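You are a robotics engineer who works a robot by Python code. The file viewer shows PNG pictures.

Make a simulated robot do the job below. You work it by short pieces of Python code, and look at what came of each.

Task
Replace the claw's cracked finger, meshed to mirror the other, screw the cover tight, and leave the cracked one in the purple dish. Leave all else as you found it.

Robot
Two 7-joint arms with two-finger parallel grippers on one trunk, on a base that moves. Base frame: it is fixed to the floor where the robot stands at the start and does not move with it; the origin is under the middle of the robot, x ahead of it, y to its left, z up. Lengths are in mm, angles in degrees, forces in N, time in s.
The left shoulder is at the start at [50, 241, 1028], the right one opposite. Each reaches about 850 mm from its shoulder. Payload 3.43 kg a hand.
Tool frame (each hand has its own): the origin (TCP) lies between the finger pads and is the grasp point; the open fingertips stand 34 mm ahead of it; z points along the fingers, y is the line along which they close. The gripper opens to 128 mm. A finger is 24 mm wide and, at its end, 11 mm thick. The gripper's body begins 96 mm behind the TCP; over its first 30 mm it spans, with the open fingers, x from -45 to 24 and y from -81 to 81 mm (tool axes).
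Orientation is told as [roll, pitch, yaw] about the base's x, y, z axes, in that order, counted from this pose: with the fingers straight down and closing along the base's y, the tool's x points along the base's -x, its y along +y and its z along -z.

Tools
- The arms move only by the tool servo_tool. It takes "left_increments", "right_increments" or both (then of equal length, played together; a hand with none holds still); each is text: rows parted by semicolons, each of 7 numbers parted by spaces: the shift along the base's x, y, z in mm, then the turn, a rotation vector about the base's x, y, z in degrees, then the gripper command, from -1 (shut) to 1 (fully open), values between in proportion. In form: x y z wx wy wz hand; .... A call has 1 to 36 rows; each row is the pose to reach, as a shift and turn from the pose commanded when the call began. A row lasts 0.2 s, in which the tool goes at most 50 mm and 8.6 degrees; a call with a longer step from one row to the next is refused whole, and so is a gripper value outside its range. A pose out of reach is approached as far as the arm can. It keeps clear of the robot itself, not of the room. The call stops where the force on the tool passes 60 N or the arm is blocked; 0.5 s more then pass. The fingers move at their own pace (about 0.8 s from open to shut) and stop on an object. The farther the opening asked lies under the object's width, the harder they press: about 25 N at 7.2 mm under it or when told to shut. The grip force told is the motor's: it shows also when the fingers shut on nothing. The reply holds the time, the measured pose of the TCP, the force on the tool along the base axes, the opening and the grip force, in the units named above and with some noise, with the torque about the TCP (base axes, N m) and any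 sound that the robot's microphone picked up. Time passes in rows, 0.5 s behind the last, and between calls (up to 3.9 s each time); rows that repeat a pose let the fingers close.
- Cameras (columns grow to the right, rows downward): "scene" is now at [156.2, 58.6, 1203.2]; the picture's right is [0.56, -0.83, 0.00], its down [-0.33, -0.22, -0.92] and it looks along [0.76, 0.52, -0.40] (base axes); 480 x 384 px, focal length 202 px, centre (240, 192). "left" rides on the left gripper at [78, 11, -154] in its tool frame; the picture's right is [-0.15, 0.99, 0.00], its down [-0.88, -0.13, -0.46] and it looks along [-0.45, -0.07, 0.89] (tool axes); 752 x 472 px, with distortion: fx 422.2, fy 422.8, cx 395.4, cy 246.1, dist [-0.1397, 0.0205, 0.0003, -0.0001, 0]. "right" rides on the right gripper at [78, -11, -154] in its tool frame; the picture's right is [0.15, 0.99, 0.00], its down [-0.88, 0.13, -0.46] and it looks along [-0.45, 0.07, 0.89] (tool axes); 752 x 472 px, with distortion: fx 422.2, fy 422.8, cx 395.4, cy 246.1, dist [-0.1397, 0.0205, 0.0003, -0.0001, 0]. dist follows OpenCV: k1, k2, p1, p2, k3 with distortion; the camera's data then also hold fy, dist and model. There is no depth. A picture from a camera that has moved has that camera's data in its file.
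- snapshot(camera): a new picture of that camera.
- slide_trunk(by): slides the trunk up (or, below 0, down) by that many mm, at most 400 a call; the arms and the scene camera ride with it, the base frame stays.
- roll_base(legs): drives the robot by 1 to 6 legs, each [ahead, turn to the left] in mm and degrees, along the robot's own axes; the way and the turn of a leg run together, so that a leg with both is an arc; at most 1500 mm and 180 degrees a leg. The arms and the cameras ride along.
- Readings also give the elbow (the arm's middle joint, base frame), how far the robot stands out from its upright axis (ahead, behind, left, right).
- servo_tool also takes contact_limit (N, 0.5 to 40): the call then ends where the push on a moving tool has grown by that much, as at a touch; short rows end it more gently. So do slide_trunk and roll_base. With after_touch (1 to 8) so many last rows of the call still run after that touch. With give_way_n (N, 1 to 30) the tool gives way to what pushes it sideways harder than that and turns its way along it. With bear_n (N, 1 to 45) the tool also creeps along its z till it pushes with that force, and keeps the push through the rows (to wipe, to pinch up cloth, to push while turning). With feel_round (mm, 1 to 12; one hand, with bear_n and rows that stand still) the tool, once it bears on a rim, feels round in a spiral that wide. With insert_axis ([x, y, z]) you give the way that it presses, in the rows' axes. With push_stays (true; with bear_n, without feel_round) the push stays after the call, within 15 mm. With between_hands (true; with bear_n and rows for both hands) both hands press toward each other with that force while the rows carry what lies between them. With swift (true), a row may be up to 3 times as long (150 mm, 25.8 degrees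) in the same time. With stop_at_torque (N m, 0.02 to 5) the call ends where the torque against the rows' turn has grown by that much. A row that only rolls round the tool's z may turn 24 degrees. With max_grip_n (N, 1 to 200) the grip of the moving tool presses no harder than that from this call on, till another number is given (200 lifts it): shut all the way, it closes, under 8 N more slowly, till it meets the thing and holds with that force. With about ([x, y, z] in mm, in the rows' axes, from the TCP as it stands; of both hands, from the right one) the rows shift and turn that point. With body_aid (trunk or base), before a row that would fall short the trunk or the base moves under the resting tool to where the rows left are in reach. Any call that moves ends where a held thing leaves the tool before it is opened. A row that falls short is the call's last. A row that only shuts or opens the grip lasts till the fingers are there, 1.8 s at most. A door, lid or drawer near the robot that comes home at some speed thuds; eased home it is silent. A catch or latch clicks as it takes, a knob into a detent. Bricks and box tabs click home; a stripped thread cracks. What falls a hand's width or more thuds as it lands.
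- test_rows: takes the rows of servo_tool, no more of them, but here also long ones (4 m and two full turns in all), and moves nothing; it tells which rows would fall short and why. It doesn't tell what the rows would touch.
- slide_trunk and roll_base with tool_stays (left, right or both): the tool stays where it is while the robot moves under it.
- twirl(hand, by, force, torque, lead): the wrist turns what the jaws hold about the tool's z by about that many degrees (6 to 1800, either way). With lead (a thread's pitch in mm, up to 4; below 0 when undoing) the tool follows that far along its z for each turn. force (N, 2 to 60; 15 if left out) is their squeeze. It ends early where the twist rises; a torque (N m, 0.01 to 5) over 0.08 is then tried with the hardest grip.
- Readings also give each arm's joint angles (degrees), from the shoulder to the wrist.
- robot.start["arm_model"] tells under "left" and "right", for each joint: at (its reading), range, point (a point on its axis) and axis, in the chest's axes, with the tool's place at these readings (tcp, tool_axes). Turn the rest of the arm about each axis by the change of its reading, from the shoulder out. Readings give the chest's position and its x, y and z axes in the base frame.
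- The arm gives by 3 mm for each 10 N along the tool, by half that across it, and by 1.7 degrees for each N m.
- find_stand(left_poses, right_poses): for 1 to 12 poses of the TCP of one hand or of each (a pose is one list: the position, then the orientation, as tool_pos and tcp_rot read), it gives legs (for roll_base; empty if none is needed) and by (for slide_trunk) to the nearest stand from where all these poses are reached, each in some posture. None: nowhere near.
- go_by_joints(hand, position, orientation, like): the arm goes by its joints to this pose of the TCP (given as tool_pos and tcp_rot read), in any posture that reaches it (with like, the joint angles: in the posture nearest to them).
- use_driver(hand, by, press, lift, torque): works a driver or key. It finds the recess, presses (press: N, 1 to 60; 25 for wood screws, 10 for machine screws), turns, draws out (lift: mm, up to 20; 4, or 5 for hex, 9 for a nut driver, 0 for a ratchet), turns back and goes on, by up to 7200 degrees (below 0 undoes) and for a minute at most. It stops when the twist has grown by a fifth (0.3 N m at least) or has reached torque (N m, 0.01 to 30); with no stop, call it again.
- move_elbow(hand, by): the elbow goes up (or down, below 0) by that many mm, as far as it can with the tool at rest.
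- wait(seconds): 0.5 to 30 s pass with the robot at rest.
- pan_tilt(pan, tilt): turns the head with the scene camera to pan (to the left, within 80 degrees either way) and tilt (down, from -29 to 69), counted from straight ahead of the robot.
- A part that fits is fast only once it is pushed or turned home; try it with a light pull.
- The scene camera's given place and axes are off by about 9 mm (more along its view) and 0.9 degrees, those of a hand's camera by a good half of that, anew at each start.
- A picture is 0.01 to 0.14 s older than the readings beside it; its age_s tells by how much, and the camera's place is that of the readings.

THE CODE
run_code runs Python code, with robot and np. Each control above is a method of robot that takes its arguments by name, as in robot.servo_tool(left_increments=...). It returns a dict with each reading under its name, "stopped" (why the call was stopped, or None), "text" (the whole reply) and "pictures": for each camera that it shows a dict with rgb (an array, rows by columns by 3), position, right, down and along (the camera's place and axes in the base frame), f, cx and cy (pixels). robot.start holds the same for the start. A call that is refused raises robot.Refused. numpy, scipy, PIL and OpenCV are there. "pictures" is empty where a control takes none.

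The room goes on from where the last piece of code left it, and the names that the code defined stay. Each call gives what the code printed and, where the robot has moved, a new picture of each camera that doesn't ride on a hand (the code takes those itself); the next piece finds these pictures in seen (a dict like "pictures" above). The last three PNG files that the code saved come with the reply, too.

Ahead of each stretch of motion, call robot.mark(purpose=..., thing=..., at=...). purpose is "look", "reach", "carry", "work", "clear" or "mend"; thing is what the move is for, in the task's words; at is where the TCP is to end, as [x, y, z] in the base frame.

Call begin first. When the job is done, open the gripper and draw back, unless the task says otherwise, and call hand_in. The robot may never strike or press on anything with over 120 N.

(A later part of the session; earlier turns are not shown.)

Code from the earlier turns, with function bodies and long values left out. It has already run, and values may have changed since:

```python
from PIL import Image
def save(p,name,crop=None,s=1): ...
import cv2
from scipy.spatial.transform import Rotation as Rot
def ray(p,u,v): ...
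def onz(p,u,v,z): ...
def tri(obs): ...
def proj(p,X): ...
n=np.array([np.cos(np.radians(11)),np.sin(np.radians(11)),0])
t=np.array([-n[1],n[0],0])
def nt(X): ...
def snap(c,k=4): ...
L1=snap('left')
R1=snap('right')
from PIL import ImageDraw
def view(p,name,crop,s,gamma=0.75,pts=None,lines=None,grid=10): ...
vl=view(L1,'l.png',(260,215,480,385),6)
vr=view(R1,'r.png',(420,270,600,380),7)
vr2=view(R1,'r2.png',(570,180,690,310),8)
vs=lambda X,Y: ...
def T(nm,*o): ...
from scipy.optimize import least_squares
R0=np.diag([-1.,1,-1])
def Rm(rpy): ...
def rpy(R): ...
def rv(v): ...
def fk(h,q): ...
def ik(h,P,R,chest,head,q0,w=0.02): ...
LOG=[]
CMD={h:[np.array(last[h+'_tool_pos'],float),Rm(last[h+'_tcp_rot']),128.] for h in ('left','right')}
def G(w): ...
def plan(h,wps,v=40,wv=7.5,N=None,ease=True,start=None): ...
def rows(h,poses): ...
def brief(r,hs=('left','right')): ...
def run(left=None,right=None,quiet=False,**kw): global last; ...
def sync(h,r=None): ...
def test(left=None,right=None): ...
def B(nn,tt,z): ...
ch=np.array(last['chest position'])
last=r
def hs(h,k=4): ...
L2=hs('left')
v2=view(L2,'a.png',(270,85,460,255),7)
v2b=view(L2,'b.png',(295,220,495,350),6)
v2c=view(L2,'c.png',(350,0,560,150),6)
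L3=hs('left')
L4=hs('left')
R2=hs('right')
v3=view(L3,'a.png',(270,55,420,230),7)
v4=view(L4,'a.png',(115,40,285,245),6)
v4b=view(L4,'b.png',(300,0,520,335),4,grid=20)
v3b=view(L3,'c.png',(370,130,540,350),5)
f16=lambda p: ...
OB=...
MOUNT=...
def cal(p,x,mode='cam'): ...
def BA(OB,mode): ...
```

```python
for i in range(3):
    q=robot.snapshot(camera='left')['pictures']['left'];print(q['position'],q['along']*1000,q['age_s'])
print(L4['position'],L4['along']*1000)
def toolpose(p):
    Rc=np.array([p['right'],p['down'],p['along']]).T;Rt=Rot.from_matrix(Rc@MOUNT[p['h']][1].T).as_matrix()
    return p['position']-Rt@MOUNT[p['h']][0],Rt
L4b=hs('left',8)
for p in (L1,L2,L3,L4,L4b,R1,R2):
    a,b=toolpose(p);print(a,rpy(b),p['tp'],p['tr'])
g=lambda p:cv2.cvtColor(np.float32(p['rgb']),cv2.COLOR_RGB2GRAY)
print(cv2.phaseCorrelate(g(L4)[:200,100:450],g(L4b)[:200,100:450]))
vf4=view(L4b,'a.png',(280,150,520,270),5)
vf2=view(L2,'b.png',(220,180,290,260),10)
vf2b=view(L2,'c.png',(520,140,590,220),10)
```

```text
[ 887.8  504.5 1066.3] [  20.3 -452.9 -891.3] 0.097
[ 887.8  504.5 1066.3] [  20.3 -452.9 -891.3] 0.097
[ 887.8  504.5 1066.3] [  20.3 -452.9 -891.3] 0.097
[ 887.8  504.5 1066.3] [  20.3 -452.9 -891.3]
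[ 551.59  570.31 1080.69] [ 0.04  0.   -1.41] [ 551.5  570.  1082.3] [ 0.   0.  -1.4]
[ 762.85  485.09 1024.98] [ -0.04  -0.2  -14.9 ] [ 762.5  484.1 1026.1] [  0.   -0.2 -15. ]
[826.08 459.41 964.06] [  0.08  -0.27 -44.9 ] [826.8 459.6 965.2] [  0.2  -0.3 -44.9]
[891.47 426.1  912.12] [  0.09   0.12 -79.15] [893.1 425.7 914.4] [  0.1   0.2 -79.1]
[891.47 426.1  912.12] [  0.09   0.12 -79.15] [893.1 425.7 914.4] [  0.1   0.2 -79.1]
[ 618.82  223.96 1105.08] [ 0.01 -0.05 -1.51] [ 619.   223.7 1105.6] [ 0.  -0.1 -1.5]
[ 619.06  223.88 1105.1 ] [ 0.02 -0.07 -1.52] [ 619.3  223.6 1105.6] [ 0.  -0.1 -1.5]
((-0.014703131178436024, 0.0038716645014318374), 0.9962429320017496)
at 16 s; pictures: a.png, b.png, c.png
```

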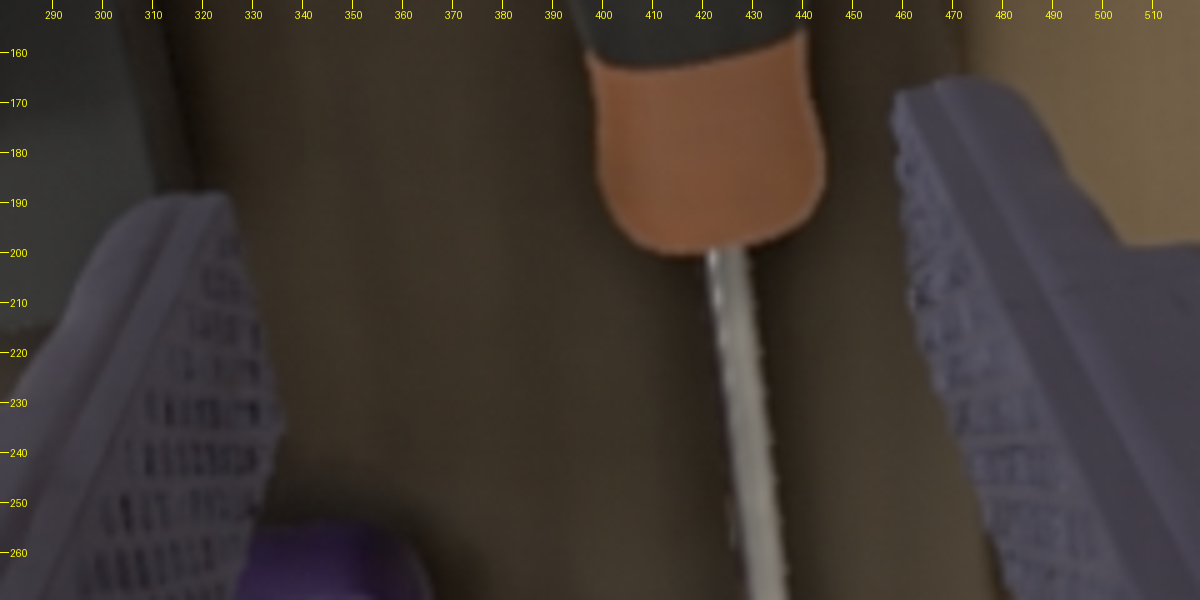

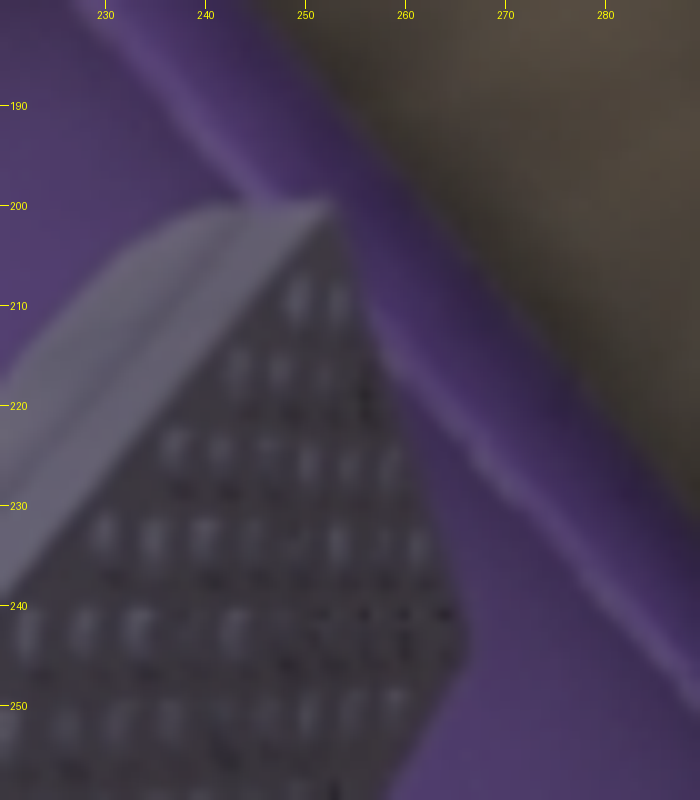

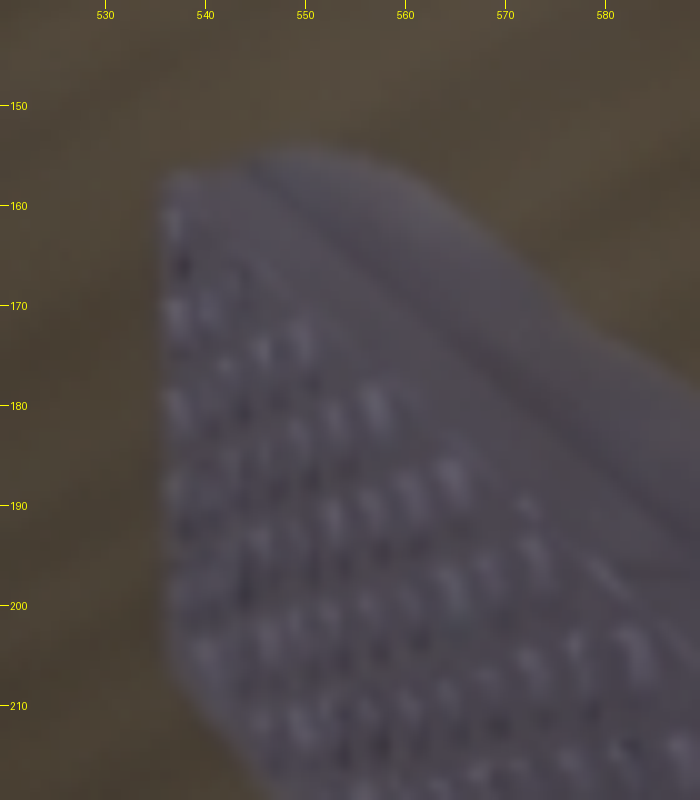

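```python
def rect(p,z,nr,tr,res):
    """top view on plane z: picture right = -t, up = +n"""
    ns=np.arange(nr[1],nr[0],-res);ts=np.arange(tr[1],tr[0],-res)
    TT,NN=np.meshgrid(ts,ns);X=NN[...,None]*n+TT[...,None]*t+np.array([0,0,z])
    Xf=X.reshape(-1,3);uv=proj(p,Xf).reshape(len(ns),len(ts),2).astype(np.float32)
    d=Xf-p['position'];cosang=(d@p['along']/np.linalg.norm(d,axis=1)).reshape(len(ns),len(ts))
    uv[cosang<0.6]=-50
    return cv2.remap(np.float32(p['rgb']),uv[...,0],uv[...,1],cv2.INTER_CUBIC),uv,X
FT={'left':[(128.2,-1,1,252.8,199.3),(128.2,-1,-1,267.2,244.8),(128.2,1,1,535.3,157.0),(128.2,1,-1,535.8,206.0),(59.0,-1,1,325.3,187.8),(59.0,-1,-1,336.5,234.5),(59.0,1,1,457.8,168.2),(89.2,-1,1,292.7,193.3),(89.2,1,1,491.4,163.3)]}
def toolcam(h,x):
    p=dict(L4 if h=='left' else R2);Rc=MOUNT[h][1];p['position']=MOUNT[h][0]+Rc@x[:3];p['right'],p['down'],p['along']=(Rc@rv(x[3:6])).T
    return p
xl,X=BA(OB,'tool')
views=[L1,L2,L3,L4]
Rs=[rect(cal(p,xl,'tool'),810,(600,1090),(0,620),0.7) for p in views]
ims=[np.clip((np.clip(r_[0],0,255)/255)**.7*255,0,255).astype(np.uint8) for r_ in Rs]
Image.fromarray(np.vstack([np.hstack(ims[:2]),np.hstack(ims[2:])])).save('a.png')
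```

```text
tool rms px 0.3153576771840875 [-1.11  6.98  5.18  0.14  0.23  0.29] [0.5  1.7  3.1  0.1  0.1  0.11]
at 16 s; pictures: a.png
```

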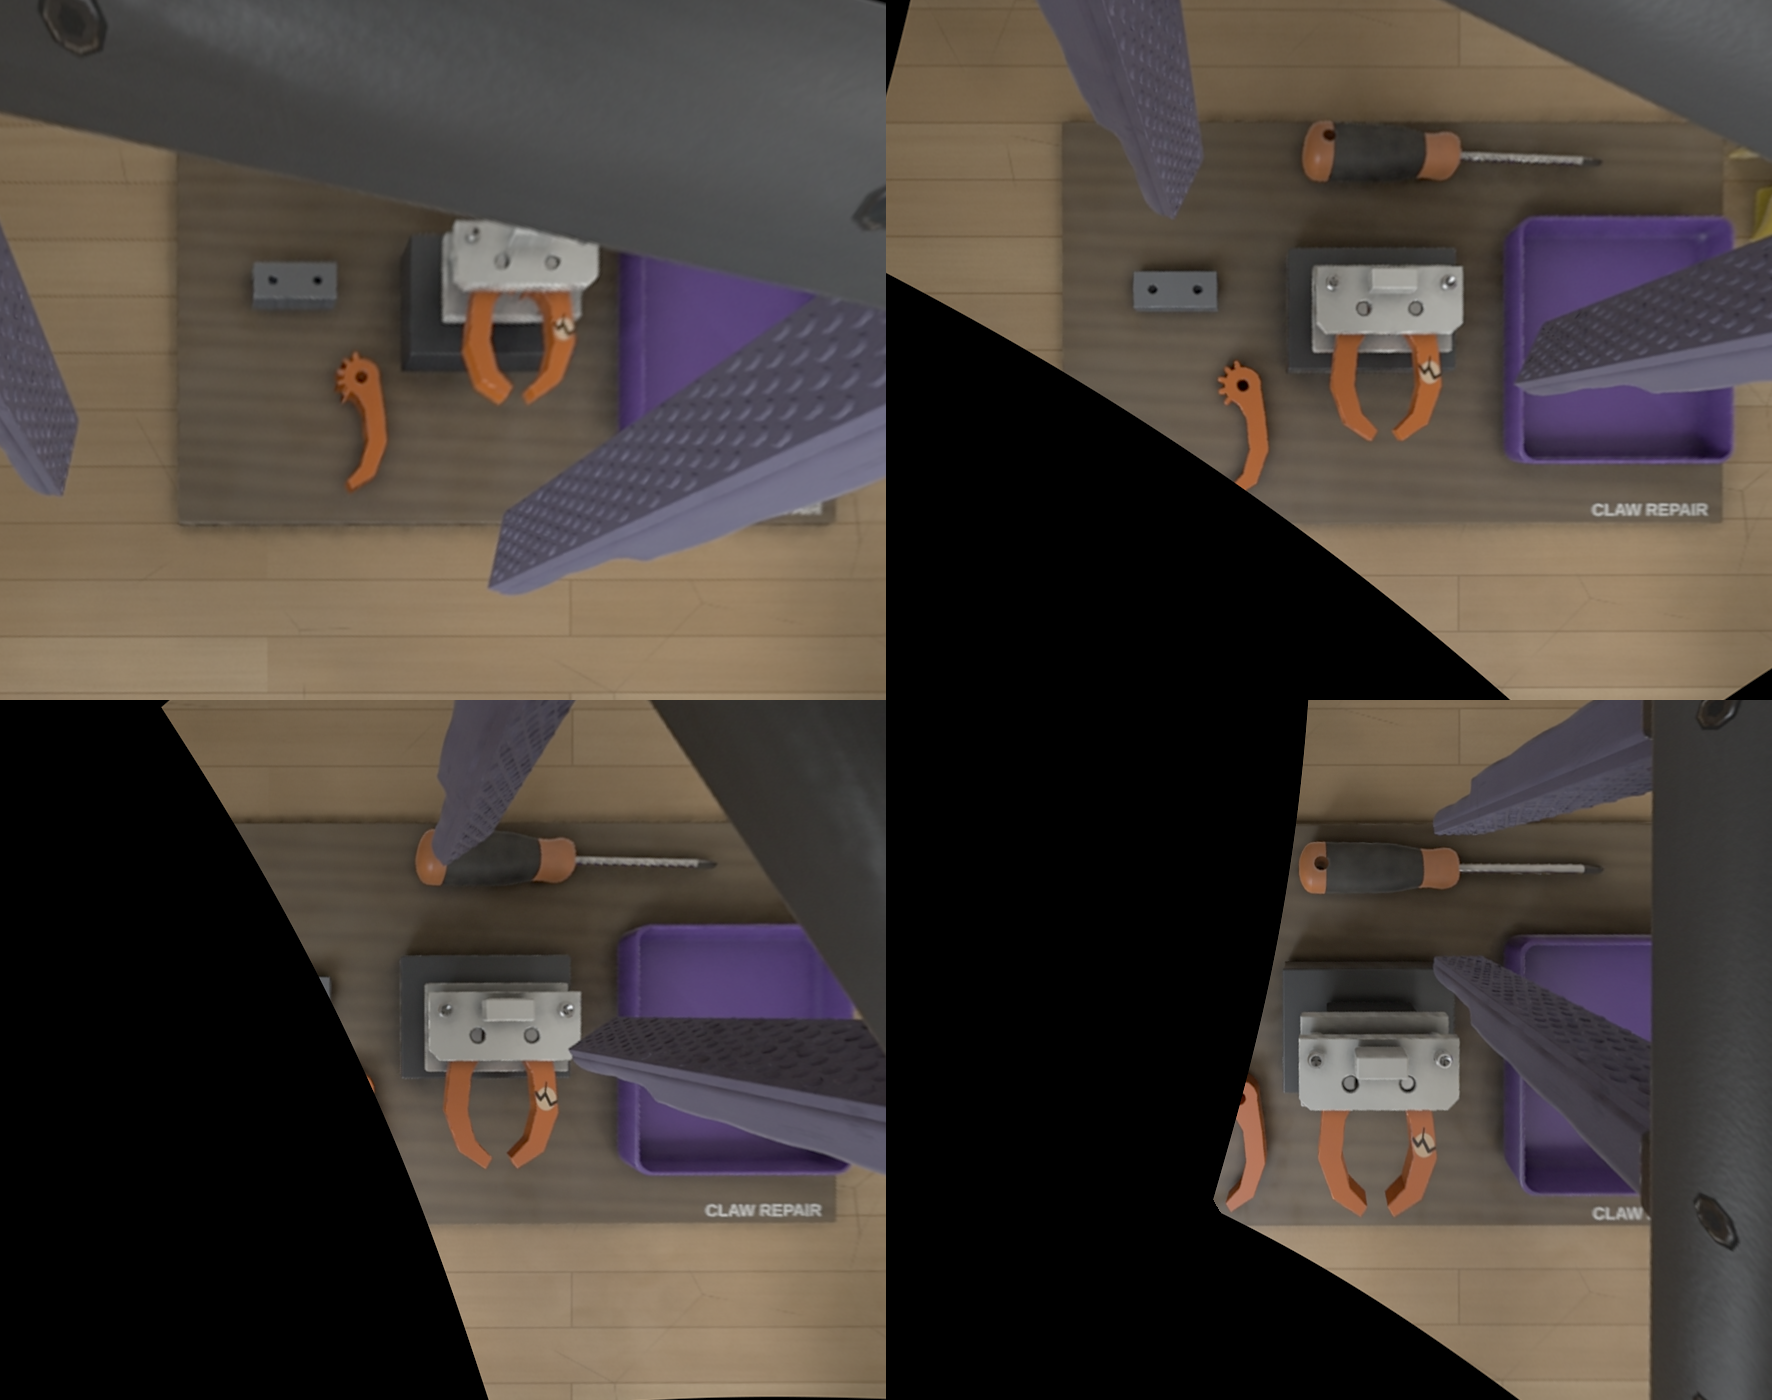

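```python
def patch(p,X,half,res):
    c=nt(np.array(X,float));im,uv,_=rect(p,c[2],(c[0]-half-res/2,c[0]+half),(c[1]-half-res/2,c[1]+half),res)
    a=np.log(np.clip(im.mean(2),1,None)+5).astype(np.float32)
    return cv2.GaussianBlur(a,(0,0),0.6/res)-cv2.GaussianBlur(a,(0,0),3/res)
def match(pa,pb,X,half=14,srch=8,res=0.4,Xb=None):
    half=round(half/res)*res;srch=round(srch/res)*res
    Xb=X if Xb is None else Xb
    A=patch(pa,X,half+srch,res);k=int(round(srch/res));A=A[k:-k,k:-k];Bm=patch(pb,Xb,half+srch,res)
    m=cv2.matchTemplate(Bm,A,cv2.TM_CCOEFF_NORMED);_,sc,_,(x,y)=cv2.minMaxLoc(m)
    if not(0<x<m.shape[1]-1 and 0<y<m.shape[0]-1): return None,0
    dx=.5*(m[y,x-1]-m[y,x+1])/(m[y,x-1]-2*m[y,x]+m[y,x+1]);dy=.5*(m[y-1,x]-m[y+1,x])/(m[y-1,x]-2*m[y,x]+m[y+1,x])
    return np.array(Xb)-(x+dx-k)*res*t-(y+dy-k)*res*n,sc
XC={'left':xl,'right':np.zeros(6)}
C_=lambda p:cal(p,XC[p['h']],'tool')
cand={'w1':((685,220,808),[L3,L1,L2,R2]),'w2':((646,220,808),[L3,L1,L2,R2]),'w3':((669,128,808),[L3,L1,L2,R2]),'w4':((1044,220,808),[L4,L2,L3]),'w5':((1083,220,808),[L4,L3]),'w6':((968,532,808),[L2,L1]),'w7':((1065,322,808),[L4,L3,L2]),
'm1':((733,112,810),[L3,L2,L4,R2]),'m2':((733,58,810),[L3,L2,R2]),'m3':((725,495,810),[L1,R2])}
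for k,(c,vs_) in cand.items():
    X_=B(*c);o=[(vs_[0],*proj(C_(vs_[0]),X_)[0])];s=''
    for p in vs_[1:]:
        Y,sc=match(C_(vs_[0]),C_(p),X_,srch=14 if p is R2 else 6)
        s+=' %s %.2f'%(None if Y is None else nt(Y-X_)[:2],sc)
        if sc>.55:o.append((p,*proj(C_(p),Y)[0]))
    print(k,s)
    if len(o)>1:OB[k]=o
OB.pop('wood',None)
for k,o in [('spare',vr2(428,555)),('b1',vr2(533,891)),('b2',vr2(700,881)),('black',vr(161,592)),('covBR',vr(780,370))]: OB[k].append((R2,o[1],o[2]))
vr3=view(R2,'a.png',(235,160,305,240),10);vr4=view(R2,'b.png',(500,200,570,280),10)
```

```text
w1  [-3.81  0.54] 0.74 [-1.76 -0.51] 0.97 [-0.81 -1.23] 0.95
w2  [-4.32  0.51] 0.96 [-1.99 -0.77] 0.11 [-0.22 -1.36] 0.94
w3  [-4.15  0.17] 0.88 [-1.89 -0.89] 0.92 [-1.    0.64] 0.86
w4  [-0.66  0.09] 0.61 [-0.24  0.47] 0.64
w5  [-0.62  0.3 ] 0.25
w6  [-1.36  0.43] 0.90
w7  None 0.00 None 0.00
m1  [ 0.41 -0.21] 0.99 [-2.12 -0.9 ] 0.94 [2.76 5.84] 0.89
m2  [ 0.4 -0.2] 0.98 [2.5  7.47] 0.87
m3  [ 2.35 -4.2 ] 0.62
at 16 s; pictures: a.png, b.png
```

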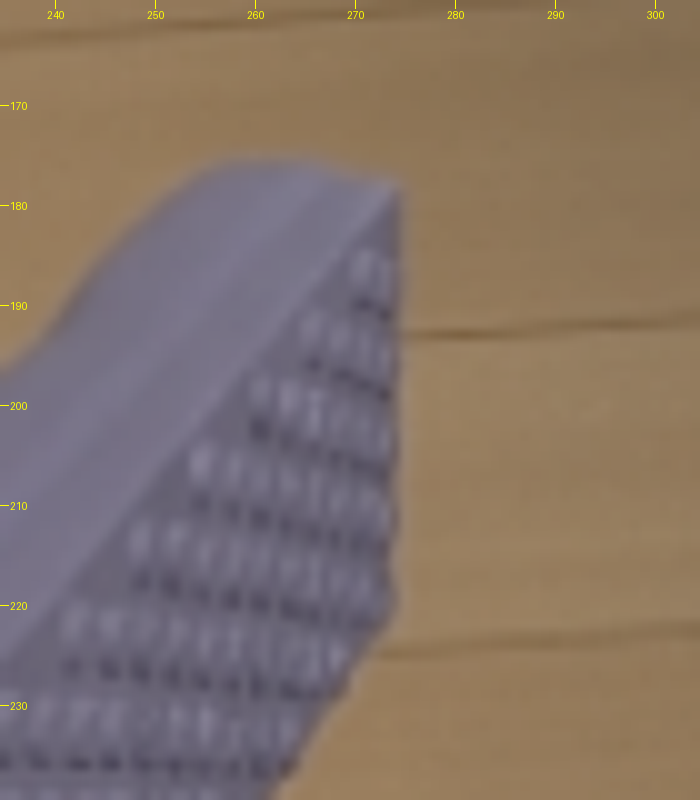

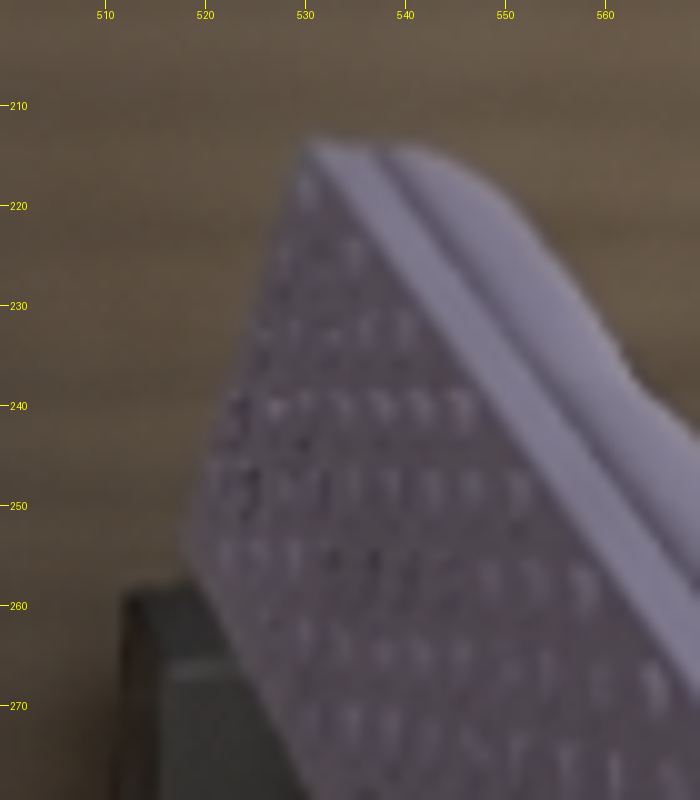

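```python
FT['right']=[(128.,-1,1,274.7,177.5),(128.,-1,-1,274.0,221.0),(128.,1,1,530.3,213.2),(128.,1,-1,517.6,254.0)]
def BA2(OB,mode,groups=(),sp=0.3,sr=0.06,show=True,ft=0.5):
    keys=list(OB);vw=[]
    for k in keys:
        for p,_,_ in OB[k]:
            if not any(p is q for q in vw):vw.append(p)
    X0=np.array([tri([(C_(p),u,v) for p,u,v in OB[k]])[0] for k in keys])
    idx=[[(i,u,v) for i,k in enumerate(keys) for p,u,v in OB[k] if p is q] for q in vw]
    nv=len(vw);o0=14+6*nv
    def cams(z):
        out=[]
        for j,p in enumerate(vw):
            q=cal(p,z[:6] if p['h']=='left' else z[6:12],mode);d=z[14+6*j:20+6*j];Rr=rv(d[3:])
            q['position']=p['tp']+Rr@(q['position']-p['tp'])+d[:3]
            for a in('right','down','along'):q[a]=Rr@q[a]
            out.append(q)
        return out
    def f(z,parts=False):
        X=z[o0:].reshape(-1,3);res=[]
        for q,ix in zip(cams(z),idx):
            ix=np.array(ix);res.append((proj(q,X[ix[:,0].astype(int)])-ix[:,1:]).ravel()/0.4)
        res=np.concatenate(res);fr=[]
        for h,x in(('left',z[:6]),('right',z[6:12])):
            F=np.array(FT[h]);fr.append((proj(toolcam(h,x),np.c_[F[:,2]*(12+z[13]),F[:,1]*(F[:,0]+z[12])/2,np.full(len(F),34.)])-F[:,3:]).ravel()/ft)
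        fr=np.concatenate(fr);gr=[]
        for g_ in groups:
            zz=np.array([X[keys.index(k),2] for k in g_ if k in keys]);gr+=list((zz-zz.mean())/0.2)
        if parts:return res,fr
        return np.r_[res,fr,gr,z[:12]/np.tile([4,4,10,.4,.4,.4],2),z[12]/1.5,z[13]/.4,z[14:o0]/np.tile([sp]*3+[sr]*3,nv)]
    s=least_squares(f,np.r_[XC['left'],XC['right'],np.zeros(2+6*nv),X0.ravel()],loss='soft_l1',f_scale=2)
    z=s.x;sd=np.sqrt(np.diag(np.linalg.inv(s.jac.T@s.jac)));res,fr=f(z,True)
    print(mode,'cost',round(s.cost,1),'rms',np.sqrt(np.mean(res**2))*.4,'ft',np.sqrt(np.mean(fr**2))*ft)
    print(z[:14]);print(sd[:14])
    if show:print(z[14:o0].reshape(-1,6))
    return z,{k:z[o0+3*i:o0+3+3*i] for i,k in enumerate(keys)},vw,cams(z)
GR=[['w1','w2','w3','w4','w6'],['m1','m2','m3'],['pinL','pinR','covBR'],['b1','b2'],['scrL','scrR']]
for mode in('cam','tool'):
    z,X,vw,cm=BA2(OB,mode,GR)
    for k in X: print('  ',k,nt(X[k]))
```

```text
cam cost 36.1 rms 0.24593116145243796 ft 0.22966564753914454
[ 0.86  5.3  10.89  0.22 -0.18  0.37 -2.29 -0.05 -9.47  0.18 -0.24 -0.13  0.97 -0.21]
[0.34 0.32 0.87 0.09 0.09 0.07 0.48 0.5  0.86 0.12 0.11 0.08 0.46 0.09]
[[ 0.17  0.23  0.13  0.03 -0.05  0.06]
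 [-0.82 -0.4  -0.3   0.01  0.05 -0.06]
 [ 0.16  0.22 -0.19  0.01  0.03 -0.04]
 [ 0.23 -0.14  0.48 -0.02  0.01  0.06]
 [-0.04  0.05 -0.05 -0.01  0.01  0.02]]
   pinL [857.74 300.75 868.24]
   pinR [857.58 270.89 868.22]
   spare [818.79 370.59 816.9 ]
   b1 [882.38 400.45 819.24]
   b2 [882.68 430.55 819.27]
   covBR [881.76 243.8  868.28]
   ribFR [866.28 273.38 878.5 ]
   ribBL [876.72 298.17 878.3 ]
   crack [824.26 260.93 862.29]
   tip [969.73 126.26 813.69]
   black [970.21 140.37 815.03]
   hang [974.05 315.29 838.72]
   scrR [871.65 252.56 871.93]
   scrL [871.67 318.52 871.93]
   w1 [681.76 218.97 799.11]
   w2 [642.05 219.02 799.09]
   w3 [665.02 125.77 799.13]
   w4 [1042.89  218.98  799.14]
   w6 [968.31 531.44 799.12]
   m1 [732.77 114.66 807.46]
   m2 [732.54  61.04 807.47]
   m3 [724.05 494.46 807.45]
tool cost 27.8 rms 0.23734192592893716 ft 0.21211343761077256
[ 0.5   5.05 11.51  0.17 -0.08  0.39 -2.11 -0.31 -9.2   0.11 -0.29 -0.11  0.68 -0.24]
[0.34 0.31 0.84 0.08 0.09 0.07 0.48 0.49 0.84 0.12 0.11 0.08 0.45 0.09]
[[ 0.19  0.18 -0.02  0.04 -0.04  0.05]
 [-0.18 -0.04 -0.11  0.01  0.    0.01]
 [ 0.04 -0.19  0.05 -0.02  0.07 -0.05]
 [ 0.01  0.12  0.05  0.01 -0.    0.01]
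 [-0.06 -0.07  0.02 -0.01  0.    0.02]]
   pinL [858.59 300.08 868.5 ]
   pinR [858.44 270.13 868.46]
   spare [819.8  370.   816.73]
   b1 [883.63 399.95 818.99]
   b2 [883.95 430.13 819.01]
   covBR [882.68 242.94 868.51]
   ribFR [867.12 272.59 878.65]
   ribBL [877.59 297.43 878.61]
   crack [825.06 260.15 862.5 ]
   tip [971.24 124.73 813.4 ]
   black [971.63 139.18 815.12]
   hang [975.44 314.7  838.92]
   scrR [872.54 251.72 872.15]
   scrL [872.52 317.92 872.17]
   w1 [682.57 218.18 798.77]
   w2 [642.83 218.23 798.74]
   w3 [665.84 124.89 798.78]
   w4 [1044.89  217.83  798.79]
   w6 [970.14 531.54 798.77]
   m1 [733.63 113.68 807.27]
   m2 [733.43  60.1  807.25]
   m3 [724.91 494.08 807.2 ]
at 16 s; pictures: none, as the robot has not moved
```

```python
XC['left']=z[:6];XC['right']=z[6:12];PT=dict(X)
def TC(*o): 
    X,e=tri([(C_(p),u,v) for p,u,v in o]);print(nt(X),e);return X
mid=lambda f,a,b:f((a[0]+b[0])/2,(a[1]+b[1])/2)
A1=TC(mid(v4b,(291,203),(543,168)),mid(v2b,(937,125),(1040,310)))
A2=TC(mid(v4b,(389,640),(565,622)),mid(v2b,(627,322),(700,464)),mid(v3b,(368,483),(506,570)))
A3=TC(mid(v4b,(537,1240),(569,1238)),mid(v2b,(137,663),(147,685)),mid(v3b,(114,1018),(134,1031)),(R2,*vr(161,592)[1:]))
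ax=(A3-A1)/np.linalg.norm(A3-A1);print(nt(ax)*100)
def prof(o,A,ax):
    c,d=ray(C_(o[0]),o[1],o[2]);m=np.cross(d,ax);m/=np.linalg.norm(m)
    s=np.linalg.lstsq(np.c_[ax,-d,m],c-A,rcond=None)[0];return s[0],s[2]
for pt in [(430,44),(283,135),(291,203),(543,168),(315,350),(560,330),(340,480),(572,470),(362,560),(571,550),(389,640),(565,622),(397,690),(570,672),(398,735),(581,725),(415,785),(572,775),(487,810),(520,806),(557,1297)]:
    print(pt,np.round(prof(v4b(*pt),A1,ax),1))
def topview(p,name,z,nr,tr,res=0.15,pts=None,lines=None,grid=10,gamma=.7):
    im,_,_=rect(p,z,nr,tr,res);im=Image.fromarray(((np.clip(im,0,255)/255)**gamma*255).astype(np.uint8));d=ImageDraw.Draw(im)
    f=lambda a,b:((tr[1]-b)/res,(nr[1]-a)/res)
    for a in range(int(nr[0]//grid+1)*grid,int(nr[1]),grid): Y=f(a,0)[1];d.line([0,Y,8,Y],fill='yellow');d.text((10,Y-5),str(a),fill='yellow')
    for b in range(int(tr[0]//grid+1)*grid,int(tr[1]),grid): X_=f(0,b)[0];d.line([X_,0,X_,8],fill='yellow');d.text((X_-8,9),str(b),fill='yellow')
    for q in (pts if pts is not None else []):
        X_,Y=f(q[0],q[1]);d.line([X_-5,Y,X_+5,Y],fill='lime');d.line([X_,Y-5,X_,Y+5],fill='lime')
    for ln in (lines if lines is not None else []): d.line([f(q[0],q[1]) for q in ln],fill='cyan')
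    if name: im.save(name)
    return im
topview(C_(L4b),'a.png',822,(940,1000),(115,340),0.2)
```

```text
[972.84 311.85 824.52] [0.06, 0.06]
[972.61 250.61 820.48] [0.16, 0.07, 0.22]
[971.61 139.49 815.32] [0.32, 0.43, 0.51, 0.55]
[ -0.71 -99.86  -5.33]
(430, 44) [-16.9  -4.1]
(283, 135) [-8.9 16.1]
(291, 203) [-0.4 16.5]
(543, 168) [ -0.  -16.4]
(315, 350) [18.7 16.5]
(560, 330) [ 20.7 -16.4]
(340, 480) [36.6 16. ]
(572, 470) [ 39.7 -16. ]
(362, 560) [48.3 14.7]
(571, 550) [ 51.  -14.8]
(389, 640) [60.6 12.6]
(565, 622) [ 61.5 -12.9]
(397, 690) [68.3 12.6]
(570, 672) [ 69.1 -12.8]
(398, 735) [75.2 13.4]
(581, 725) [ 77.5 -13.6]
(415, 785) [83.6 12.1]
(572, 775) [ 85.4 -11.5]
(487, 810) [89.5  1.8]
(520, 806) [89.5 -3.2]
(557, 1297) [186.4   0.4]
at 16 s; pictures: a.png
```

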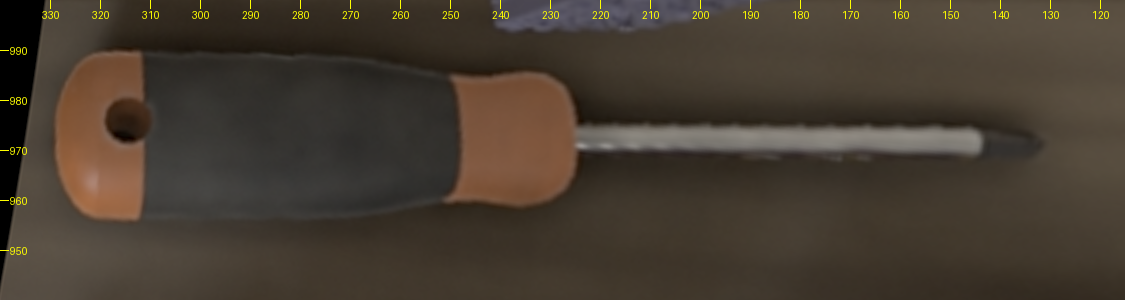

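```python
for f_,pts in((v2b,[(937,125),(1040,310),(627,322),(700,464),(560,352),(640,500),(800,210),(890,392)]),(v3b,[(549,120),(368,483),(506,570),(308,560),(466,645)])):
    print([tuple(np.round(prof(f_(*q),A1,ax),1)) for q in pts])
print([tuple(np.round(prof((R2,*vr(*q)[1:]),A1,ax),1)) for q in[(900,490),(900,657),(650,508),(650,652)]])
Gp=A1+70*ax
for tilt in(0,3):
    Rg=rv(-tilt*t)@Rm([0,0,-79.4]);Pg=Gp-Rg[:,2]*24
    pl=plan('left',[(Pg-Rg[:,2]*45,Rg,50),(Pg,Rg,46)],v=25);test(pl)
    print(nt(Pg),nt(Rg[:,2]),ik('left',Pg,Rg,ch,-1.4,np.array(last['left_joint angles'])))
print(tri([(C_(R2),473,0),(C_(L1),275,45)]),tri([(C_(R2),473,0),(C_(L1),230,54)]))
for zz in (250,300,350,400): print(zz,[ (rv([0,0,1.4])@(onz(C_(L1),u,v,zz)-[247.6,182.5,0]))[:2] for u,v in[(108,84),(152,73),(228,54),(276,46)]])
view(L1,'a.png',(0,0,330,130),4,gamma=.6,grid=20);view(R2,'b.png',(300,0,600,60),4,gamma=.6,grid=20)
```

```text
[(np.float64(-0.0), np.float64(16.6)), (np.float64(-0.1), np.float64(-16.5)), (np.float64(60.7), np.float64(13.2)), (np.float64(61.3), np.float64(-12.8)), (np.float64(73.5), np.float64(14.3)), (np.float64(73.4), np.float64(-13.4)), (np.float64(26.0), np.float64(15.4)), (np.float64(27.4), np.float64(-16.8))]
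[(np.float64(-0.9), np.float64(16.9)), (np.float64(60.6), np.float64(12.4)), (np.float64(60.7), np.float64(-12.4)), (np.float64(76.8), np.float64(14.2)), (np.float64(74.7), np.float64(-13.6))]
[(np.float64(23.6), np.float64(16.6)), (np.float64(26.0), np.float64(-16.1)), (np.float64(74.0), np.float64(14.7)), (np.float64(75.7), np.float64(-13.5))]
every row is in reach
[972.34 241.95 844.79] [ 0.  0. -1.] (array([ 96.54,  11.62, -98.41,  20.88,  98.89, -93.47, -68.94]), np.float64(0.010972197447232388), array([ 610.32,  458.  , 1059.48]))
every row is in reach
[971.08 241.95 844.76] [ 0.05 -0.   -1.  ] (array([ 97.66,  18.22, -98.6 ,  34.96,  97.78, -89.8 , -61.64]), np.float64(0.005678308162373754), array([ 603.57,  493.23, 1064.44]))
(array([447.21, 349.96, 344.53]), [1.48, 1.48]) (array([458.01, 322.57, 522.95]), [5.3, 5.3])
250 [array([ 190.51, -271.98]), array([ 192.39, -151.83]), array([191.31,  38.86]), array([196.26, 149.35])]
300 [array([ 192.32, -237.37]), array([ 194.11, -123.36]), array([193.09,  57.59]), array([197.78, 162.43])]
350 [array([ 194.14, -202.76]), array([195.83, -94.89]), array([194.86,  76.32]), array([199.3 , 175.51])]
400 [array([ 195.95, -168.15]), array([197.55, -66.42]), array([196.64,  95.04]), array([200.82, 188.59])]
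at 16 s; pictures: scene, a.png, b.png
```

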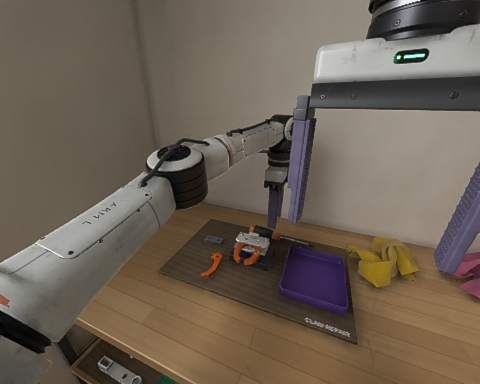

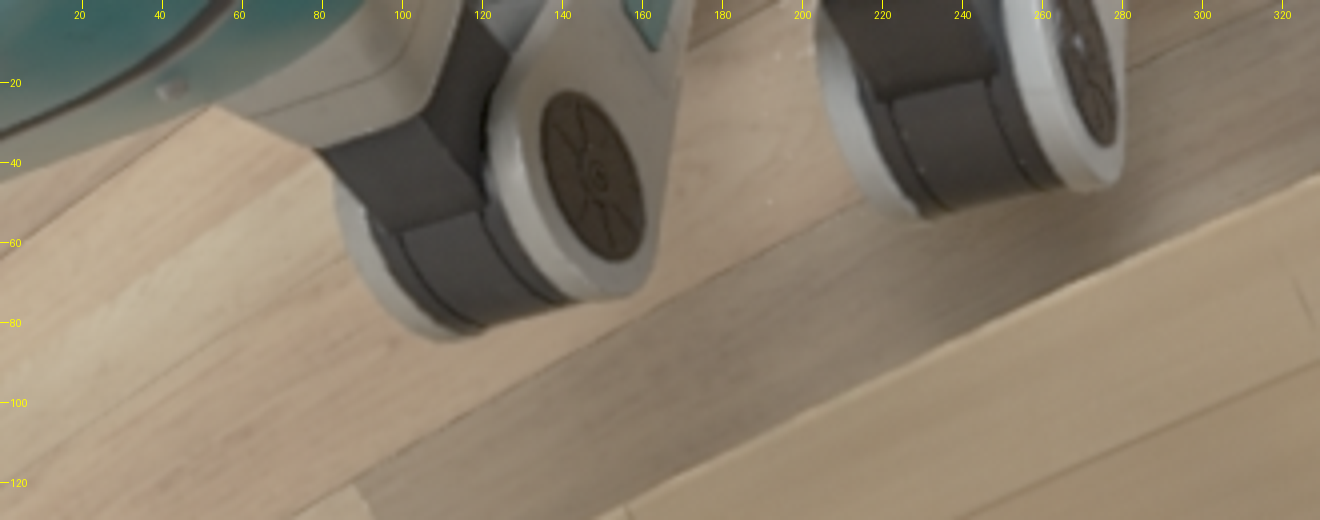

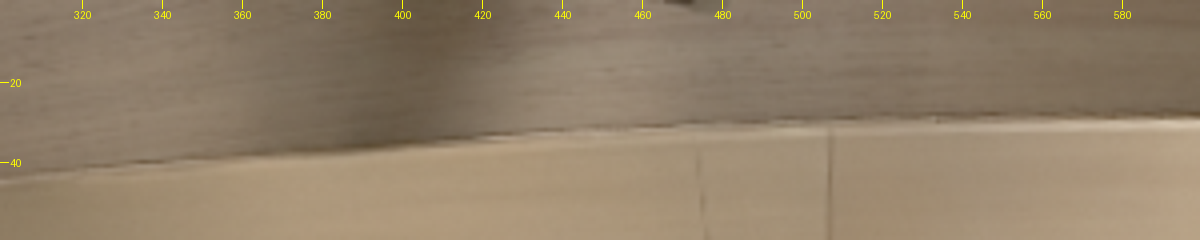

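```python
Rg=rv(-2*t)@Rm([0,0,-79.4]);Pg=Gp-Rg[:,2]*24.5
pl=plan('left',[(Pg-Rg[:,2]*38,Rg,50),(Pg,Rg,44)],v=18)
run(pl)
L5=hs('left');save(L5,'l.png',s=1.6)
print(nt(np.array(last['left_tool_pos'])),nt(Pg))
```

```text
t 17.5 stopped: None
  left [907.3, 423.2, 844.8] [2.0, -0.3, -79.5] F [-0.6, 0.2, -0.3] T [0.01, -0.02, 0.0] w 43.0 gf 0.2 
    q [96.9, 16.9, -96.6, 32.0, 96.7, -91.4, -63.1] elbow [606.7, 488.3, 1056.3]
   left joints allow a turn about the tool's z of : [110.0, -230.0]
[971.38 242.3  844.8 ] [971.49 241.95 845.28]
at 18 s; pictures: scene, l.png
```

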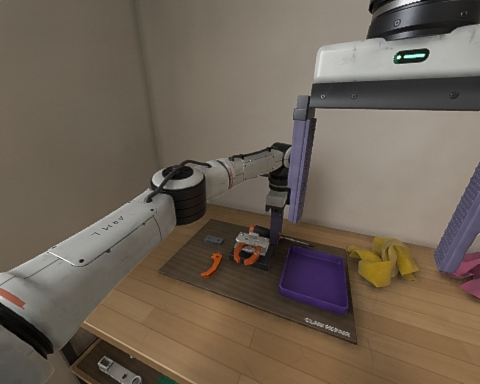

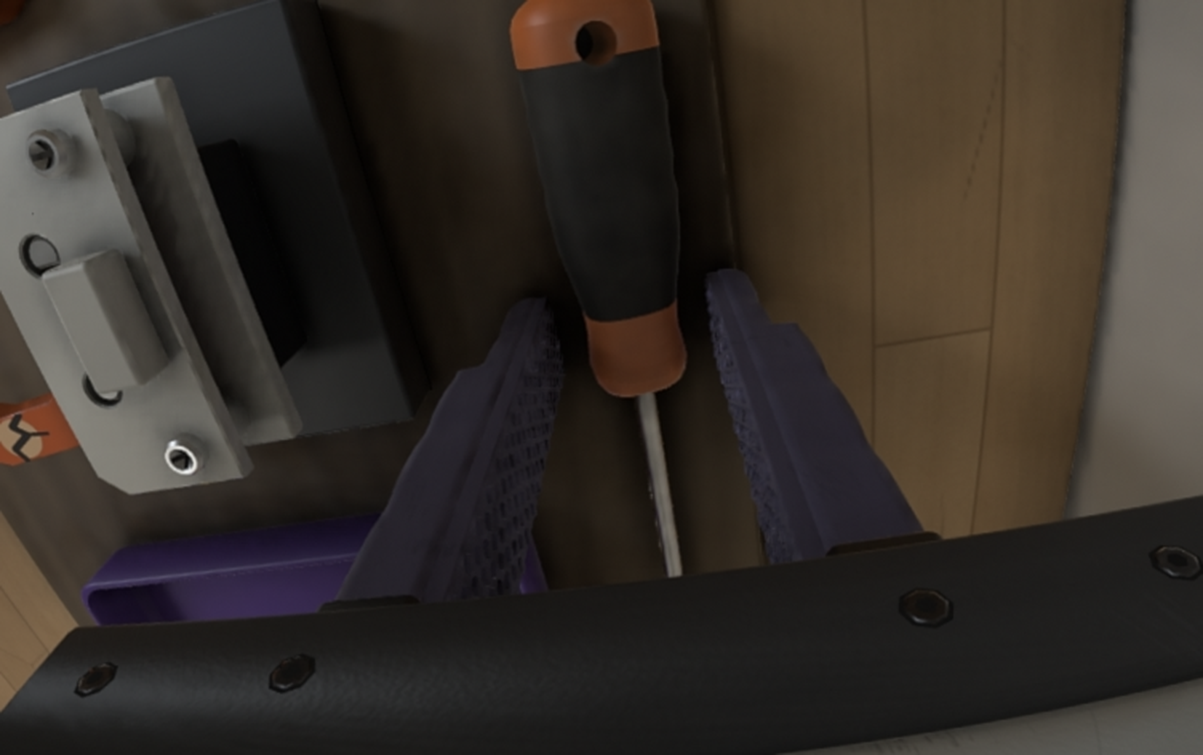

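```python
v5=view(L5,'a.png',(0,50,170,320),4)
def hold(h,g,k=1): return [(CMD[h][0],CMD[h][1],g)]*k
run(hold('left',0))
L6=hs('left');save(L6,'l.png',s=1.6)
PICK=(np.array(last['left_tool_pos']),Rm(last['left_tcp_rot']));PICKC=(CMD['left'][0].copy(),CMD['left'][1].copy())
A1_l=PICK[1].T@(A1-PICK[0]);ax_l=PICK[1].T@ax;print(A1_l,ax_l*100)
def RB(x,y,z_): return np.array([247.6,182.5,0])+rv([0,0,-1.4])@np.array([x,y,z_])
def handover(Gw,yh,el):
    Rr=rv([0,0,yh])@rv([0,-(90-el),0])@R0;a=Rr[:,2]
    Rl=rv([0,0,yh])@rv([0,el-3.06,0])@R0
    Pl=Gw-Rl@(A1_l+70*ax_l)
    return Pl,Rl,Gw-56*a,Rr,a
for Gw,yh,el in[(RB(470,60,970),60,40),(RB(450,40,960),70,40),(RB(440,40,960),60,35),(RB(450,40,960),75,45)]:
    Pl,Rl,Pr,Rr,a=handover(Gw,yh,el);print(yh,el,Rl@ax_l,a,'tip',nt(Gw+116*a))
    for h,P_,R__,q0 in(('left',Pl,Rl,[115,45,-100,80,100,-100,100]),('right',Pr-80*a,Rr,[120,20,-75,70,100,-60,100]),('right',Pr,Rr,[120,20,-75,70,100,-60,100])):
        q,e,el_=ik(h,P_,R__,ch,-1.4,np.array(q0,float));print('  ',h,q.round(0),round(e,1),nt(el_).round(0))
```

```text
t 18.5 stopped: None
  left [907.7, 423.3, 845.1] [2.0, -0.3, -79.5] F [0.1, -0.5, -0.1] T [0.04, -0.01, -0.02] w 26.8 gf 25.2 
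    q [96.9, 16.7, -96.6, 31.3, 96.7, -91.5, -63.5] elbow [604.3, 485.7, 1058.8]
   left_mean force : [0.38, -0.01, 0.12]
   right_mean force : [0.3, 0.07, 0.14]
   left joints allow a turn about the tool's z of : [110.0, -230.0]
[69.64 -0.26 20.22] [-99.83  -0.05   5.85]
60 40 [ 0.38  0.66 -0.65] [ 0.38  0.66 -0.64] tip [808.09 156.64 895.44]
   left [104.  30. -85.  71. 134. -94. 110.] 0.0 [ 671.  434. 1097.]
   right [106.  48. -71. 120. 102. -63.  18.] 0.0 [ 434. -372. 1095.]
   right [106.  39. -82. 117.  92. -53.  23.] 0.0 [ 472. -343. 1099.]
70 40 [ 0.26  0.72 -0.65] [ 0.26  0.72 -0.64] tip [771.73 150.51 885.44]
   left [106.  36. -87.  86. 133. -82. 124.] 0.0 [ 662.  463. 1099.]
   right [ 96.  52. -63. 117. 110. -66.  -1.] 0.0 [ 423. -386. 1059.]
   right [ 96.  44. -74. 116. 101. -56.   4.] 0.0 [ 460. -362. 1060.]
60 35 [ 0.41  0.71 -0.58] [ 0.41  0.71 -0.57] tip [778.54 148.2  893.47]
   left [107.  31. -87.  82. 132. -89. 118.] 0.0 [ 668.  437. 1108.]
   right [104.  60. -71. 132. 101. -55.  19.] 0.0 [ 380. -403. 1075.]
   right [106.  49. -85. 128.  86. -45.  28.] 0.0 [ 433. -374. 1089.]
75 45 [ 0.18  0.68 -0.71] [ 0.18  0.68 -0.71] tip [761.92 148.06 877.98]
   left [104.  40. -87.  90. 134. -76. 127.] 0.0 [ 655.  485. 1089.]
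   right [ 97.  45. -61. 108. 113. -76.  -7.] 0.0 [ 454. -365. 1066.]
   right [ 96.  39. -71. 109. 105. -65.  -4.] 0.0 [ 480. -345. 1059.]
at 19 s; pictures: scene, a.png, l.png
```

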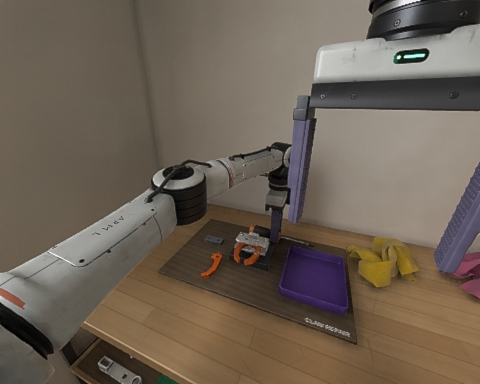

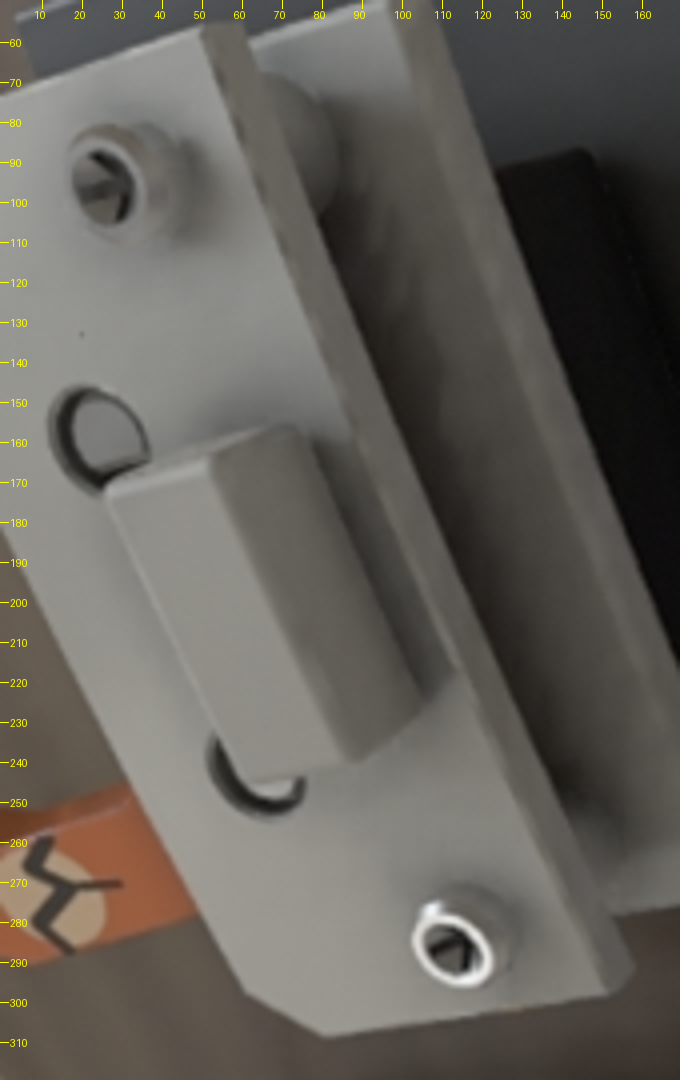

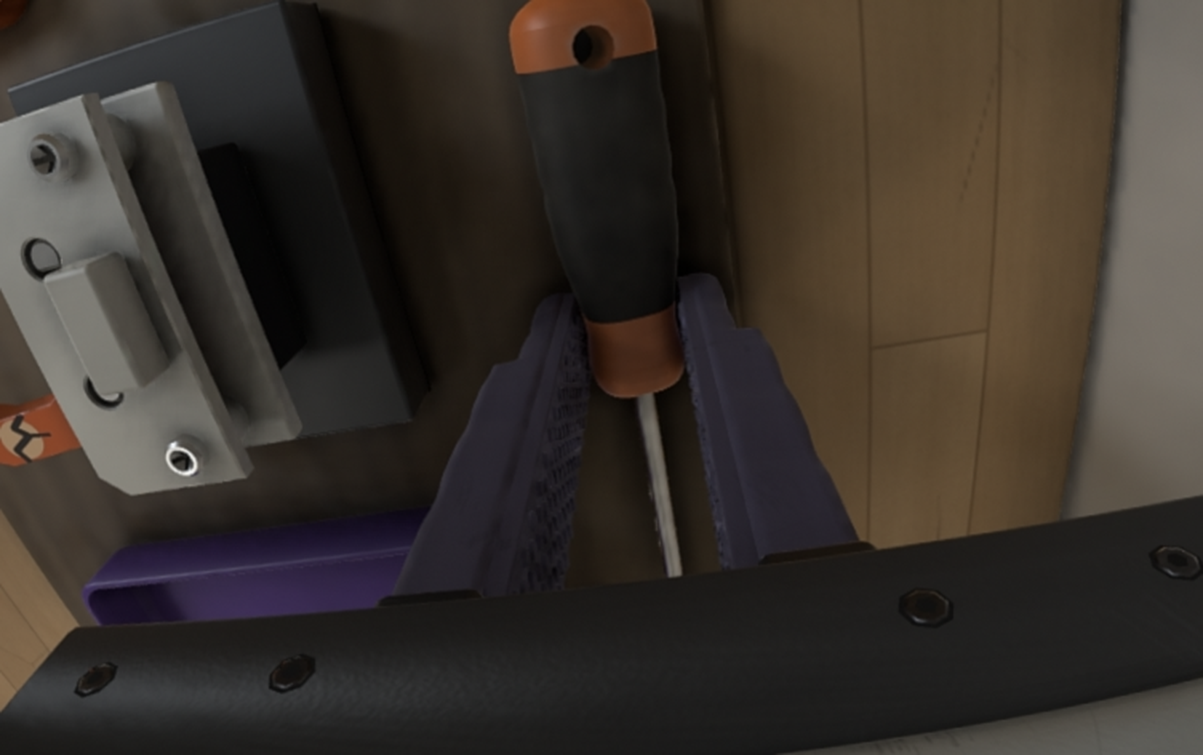

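```python
Gw=RB(480,70,985);Pl,Rl,Pr,Rr,a=handover(Gw,60,45)
pL=plan('left',[(Pg+B(-4,0,50),None,0),(B(935,240,965),rv([0,0,8])@Rg,0),(Pl,Rl,0)],v=35,wv=7.5)
pR=plan('right',[(Pr-95*a,Rr,56)],N=len(pL)-6)
print(len(pL));test(pL,pR)
for i,(p,R,g_) in enumerate(pL):
    print(nt(p).round(0),'tip',nt(p+R@(A1_l+186*ax_l)).round(0),'butt',nt(p+R@(A1_l-17*ax_l)).round(0),'R',nt(pR[min(i,len(pR)-1)][0]).round(0))
```

```text
24
every row is in reach
[971. 242. 858.] tip [971. 126. 826.] butt [972. 329. 838.] R [ 651.  100. 1105.]
[969. 242. 883.] tip [969. 126. 852.] butt [970. 329. 864.] R [ 653.   96. 1105.]
[961. 242. 919.] tip [966. 126. 888.] butt [959. 328. 900.] R [ 656.   90. 1104.]
[944. 241. 955.] tip [956. 126. 923.] butt [936. 327. 935.] R [ 658.   85. 1103.]
[931. 239. 967.] tip [951. 125. 935.] butt [915. 324. 948.] R [ 661.   80. 1102.]
[920. 236. 972.] tip [952. 126. 937.] butt [893. 319. 955.] R [ 663.   75. 1101.]
[908. 233. 976.] tip [952. 127. 938.] butt [872. 313. 962.] R [ 666.   70. 1100.]
[897. 229. 980.] tip [951. 130. 938.] butt [851. 304. 969.] R [ 668.   64. 1100.]
[886. 225. 983.] tip [949. 133. 938.] butt [831. 294. 975.] R [ 671.   59. 1099.]
[876. 220. 986.] tip [946. 137. 937.] butt [812. 283. 982.] R [ 674.   54. 1098.]
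[865. 215. 989.] tip [943. 141. 935.] butt [795. 270. 989.] R [ 676.   49. 1097.]
[855. 210. 992.] tip [938. 146. 933.] butt [779. 255. 996.] R [ 679.   43. 1096.]
[845. 204. 994.] tip [932. 151. 931.] butt [ 764.  240. 1002.] R [ 681.   38. 1095.]
[835. 197. 996.] tip [925. 155. 928.] butt [ 751.  224. 1008.] R [ 684.   33. 1094.]
[826. 190. 998.] tip [916. 160. 925.] butt [ 740.  206. 1014.] R [ 686.   28. 1094.]
[817. 182. 999.] tip [907. 163. 921.] butt [ 731.  188. 1020.] R [ 689.   22. 1093.]
[ 809.  174. 1000.] tip [896. 166. 918.] butt [ 724.  169. 1025.] R [ 691.   18. 1092.]
[ 801.  165. 1001.] tip [885. 169. 915.] butt [ 719.  150. 1030.] R [ 692.   17. 1092.]
[ 794.  155. 1002.] tip [872. 170. 912.] butt [ 715.  131. 1035.] R [ 692.   17. 1092.]
[ 788.  145. 1003.] tip [859. 170. 909.] butt [ 714.  111. 1039.] R [ 692.   17. 1092.]
[ 782.  134. 1003.] tip [845. 168. 907.] butt [ 714.   92. 1042.] R [ 692.   17. 1092.]
[ 777.  123. 1003.] tip [831. 164. 904.] butt [ 717.   72. 1045.] R [ 692.   17. 1092.]
[ 773.  114. 1003.] tip [820. 161. 903.] butt [ 720.   58. 1046.] R [ 692.   17. 1092.]
[ 772.  110. 1003.] tip [815. 159. 903.] butt [ 722.   51. 1047.] R [ 692.   17. 1092.]
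at 19 s; pictures: scene
```

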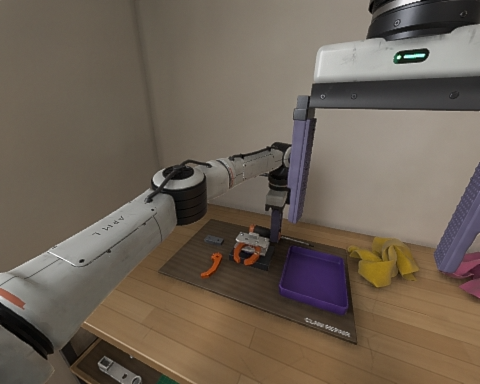

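```python
robot.mark(purpose="carry",thing="screwdriver, to the right hand",at=Pl.round(0).tolist())
run(pL,pR)
L7=hs('left');R3=hs('right');save(L7,'l.png',s=1.6);save(R3,'r.png',s=1.6)
```

```text
t 23.8 stopped: None
  left [737.8, 254.3, 1002.5] [0.2, 42.1, 60.0] F [-0.6, -0.5, -0.5] T [0.05, 0.0, -0.02] w 26.8 gf 24.5 
    q [110.2, 29.7, -97.3, 65.0, 146.5, -93.1, 101.8] elbow [568.4, 552.8, 1119.1]
  right [675.2, 148.0, 1091.1] [0.4, -44.8, 59.6] F [-0.3, 0.1, 0.5] T [0.0, -0.01, -0.02] w 55.0 gf 0.0 
    q [109.1, 40.3, -67.0, 109.6, 105.3, -73.5, 16.9] elbow [520.2, -253.1, 1117.2]
   left joints allow a turn about the tool's z of : [290.0, -80.0]
   right joints allow a turn about the tool's z of : [160.0, -190.0]
at 24 s; pictures: scene, l.png, r.png
```

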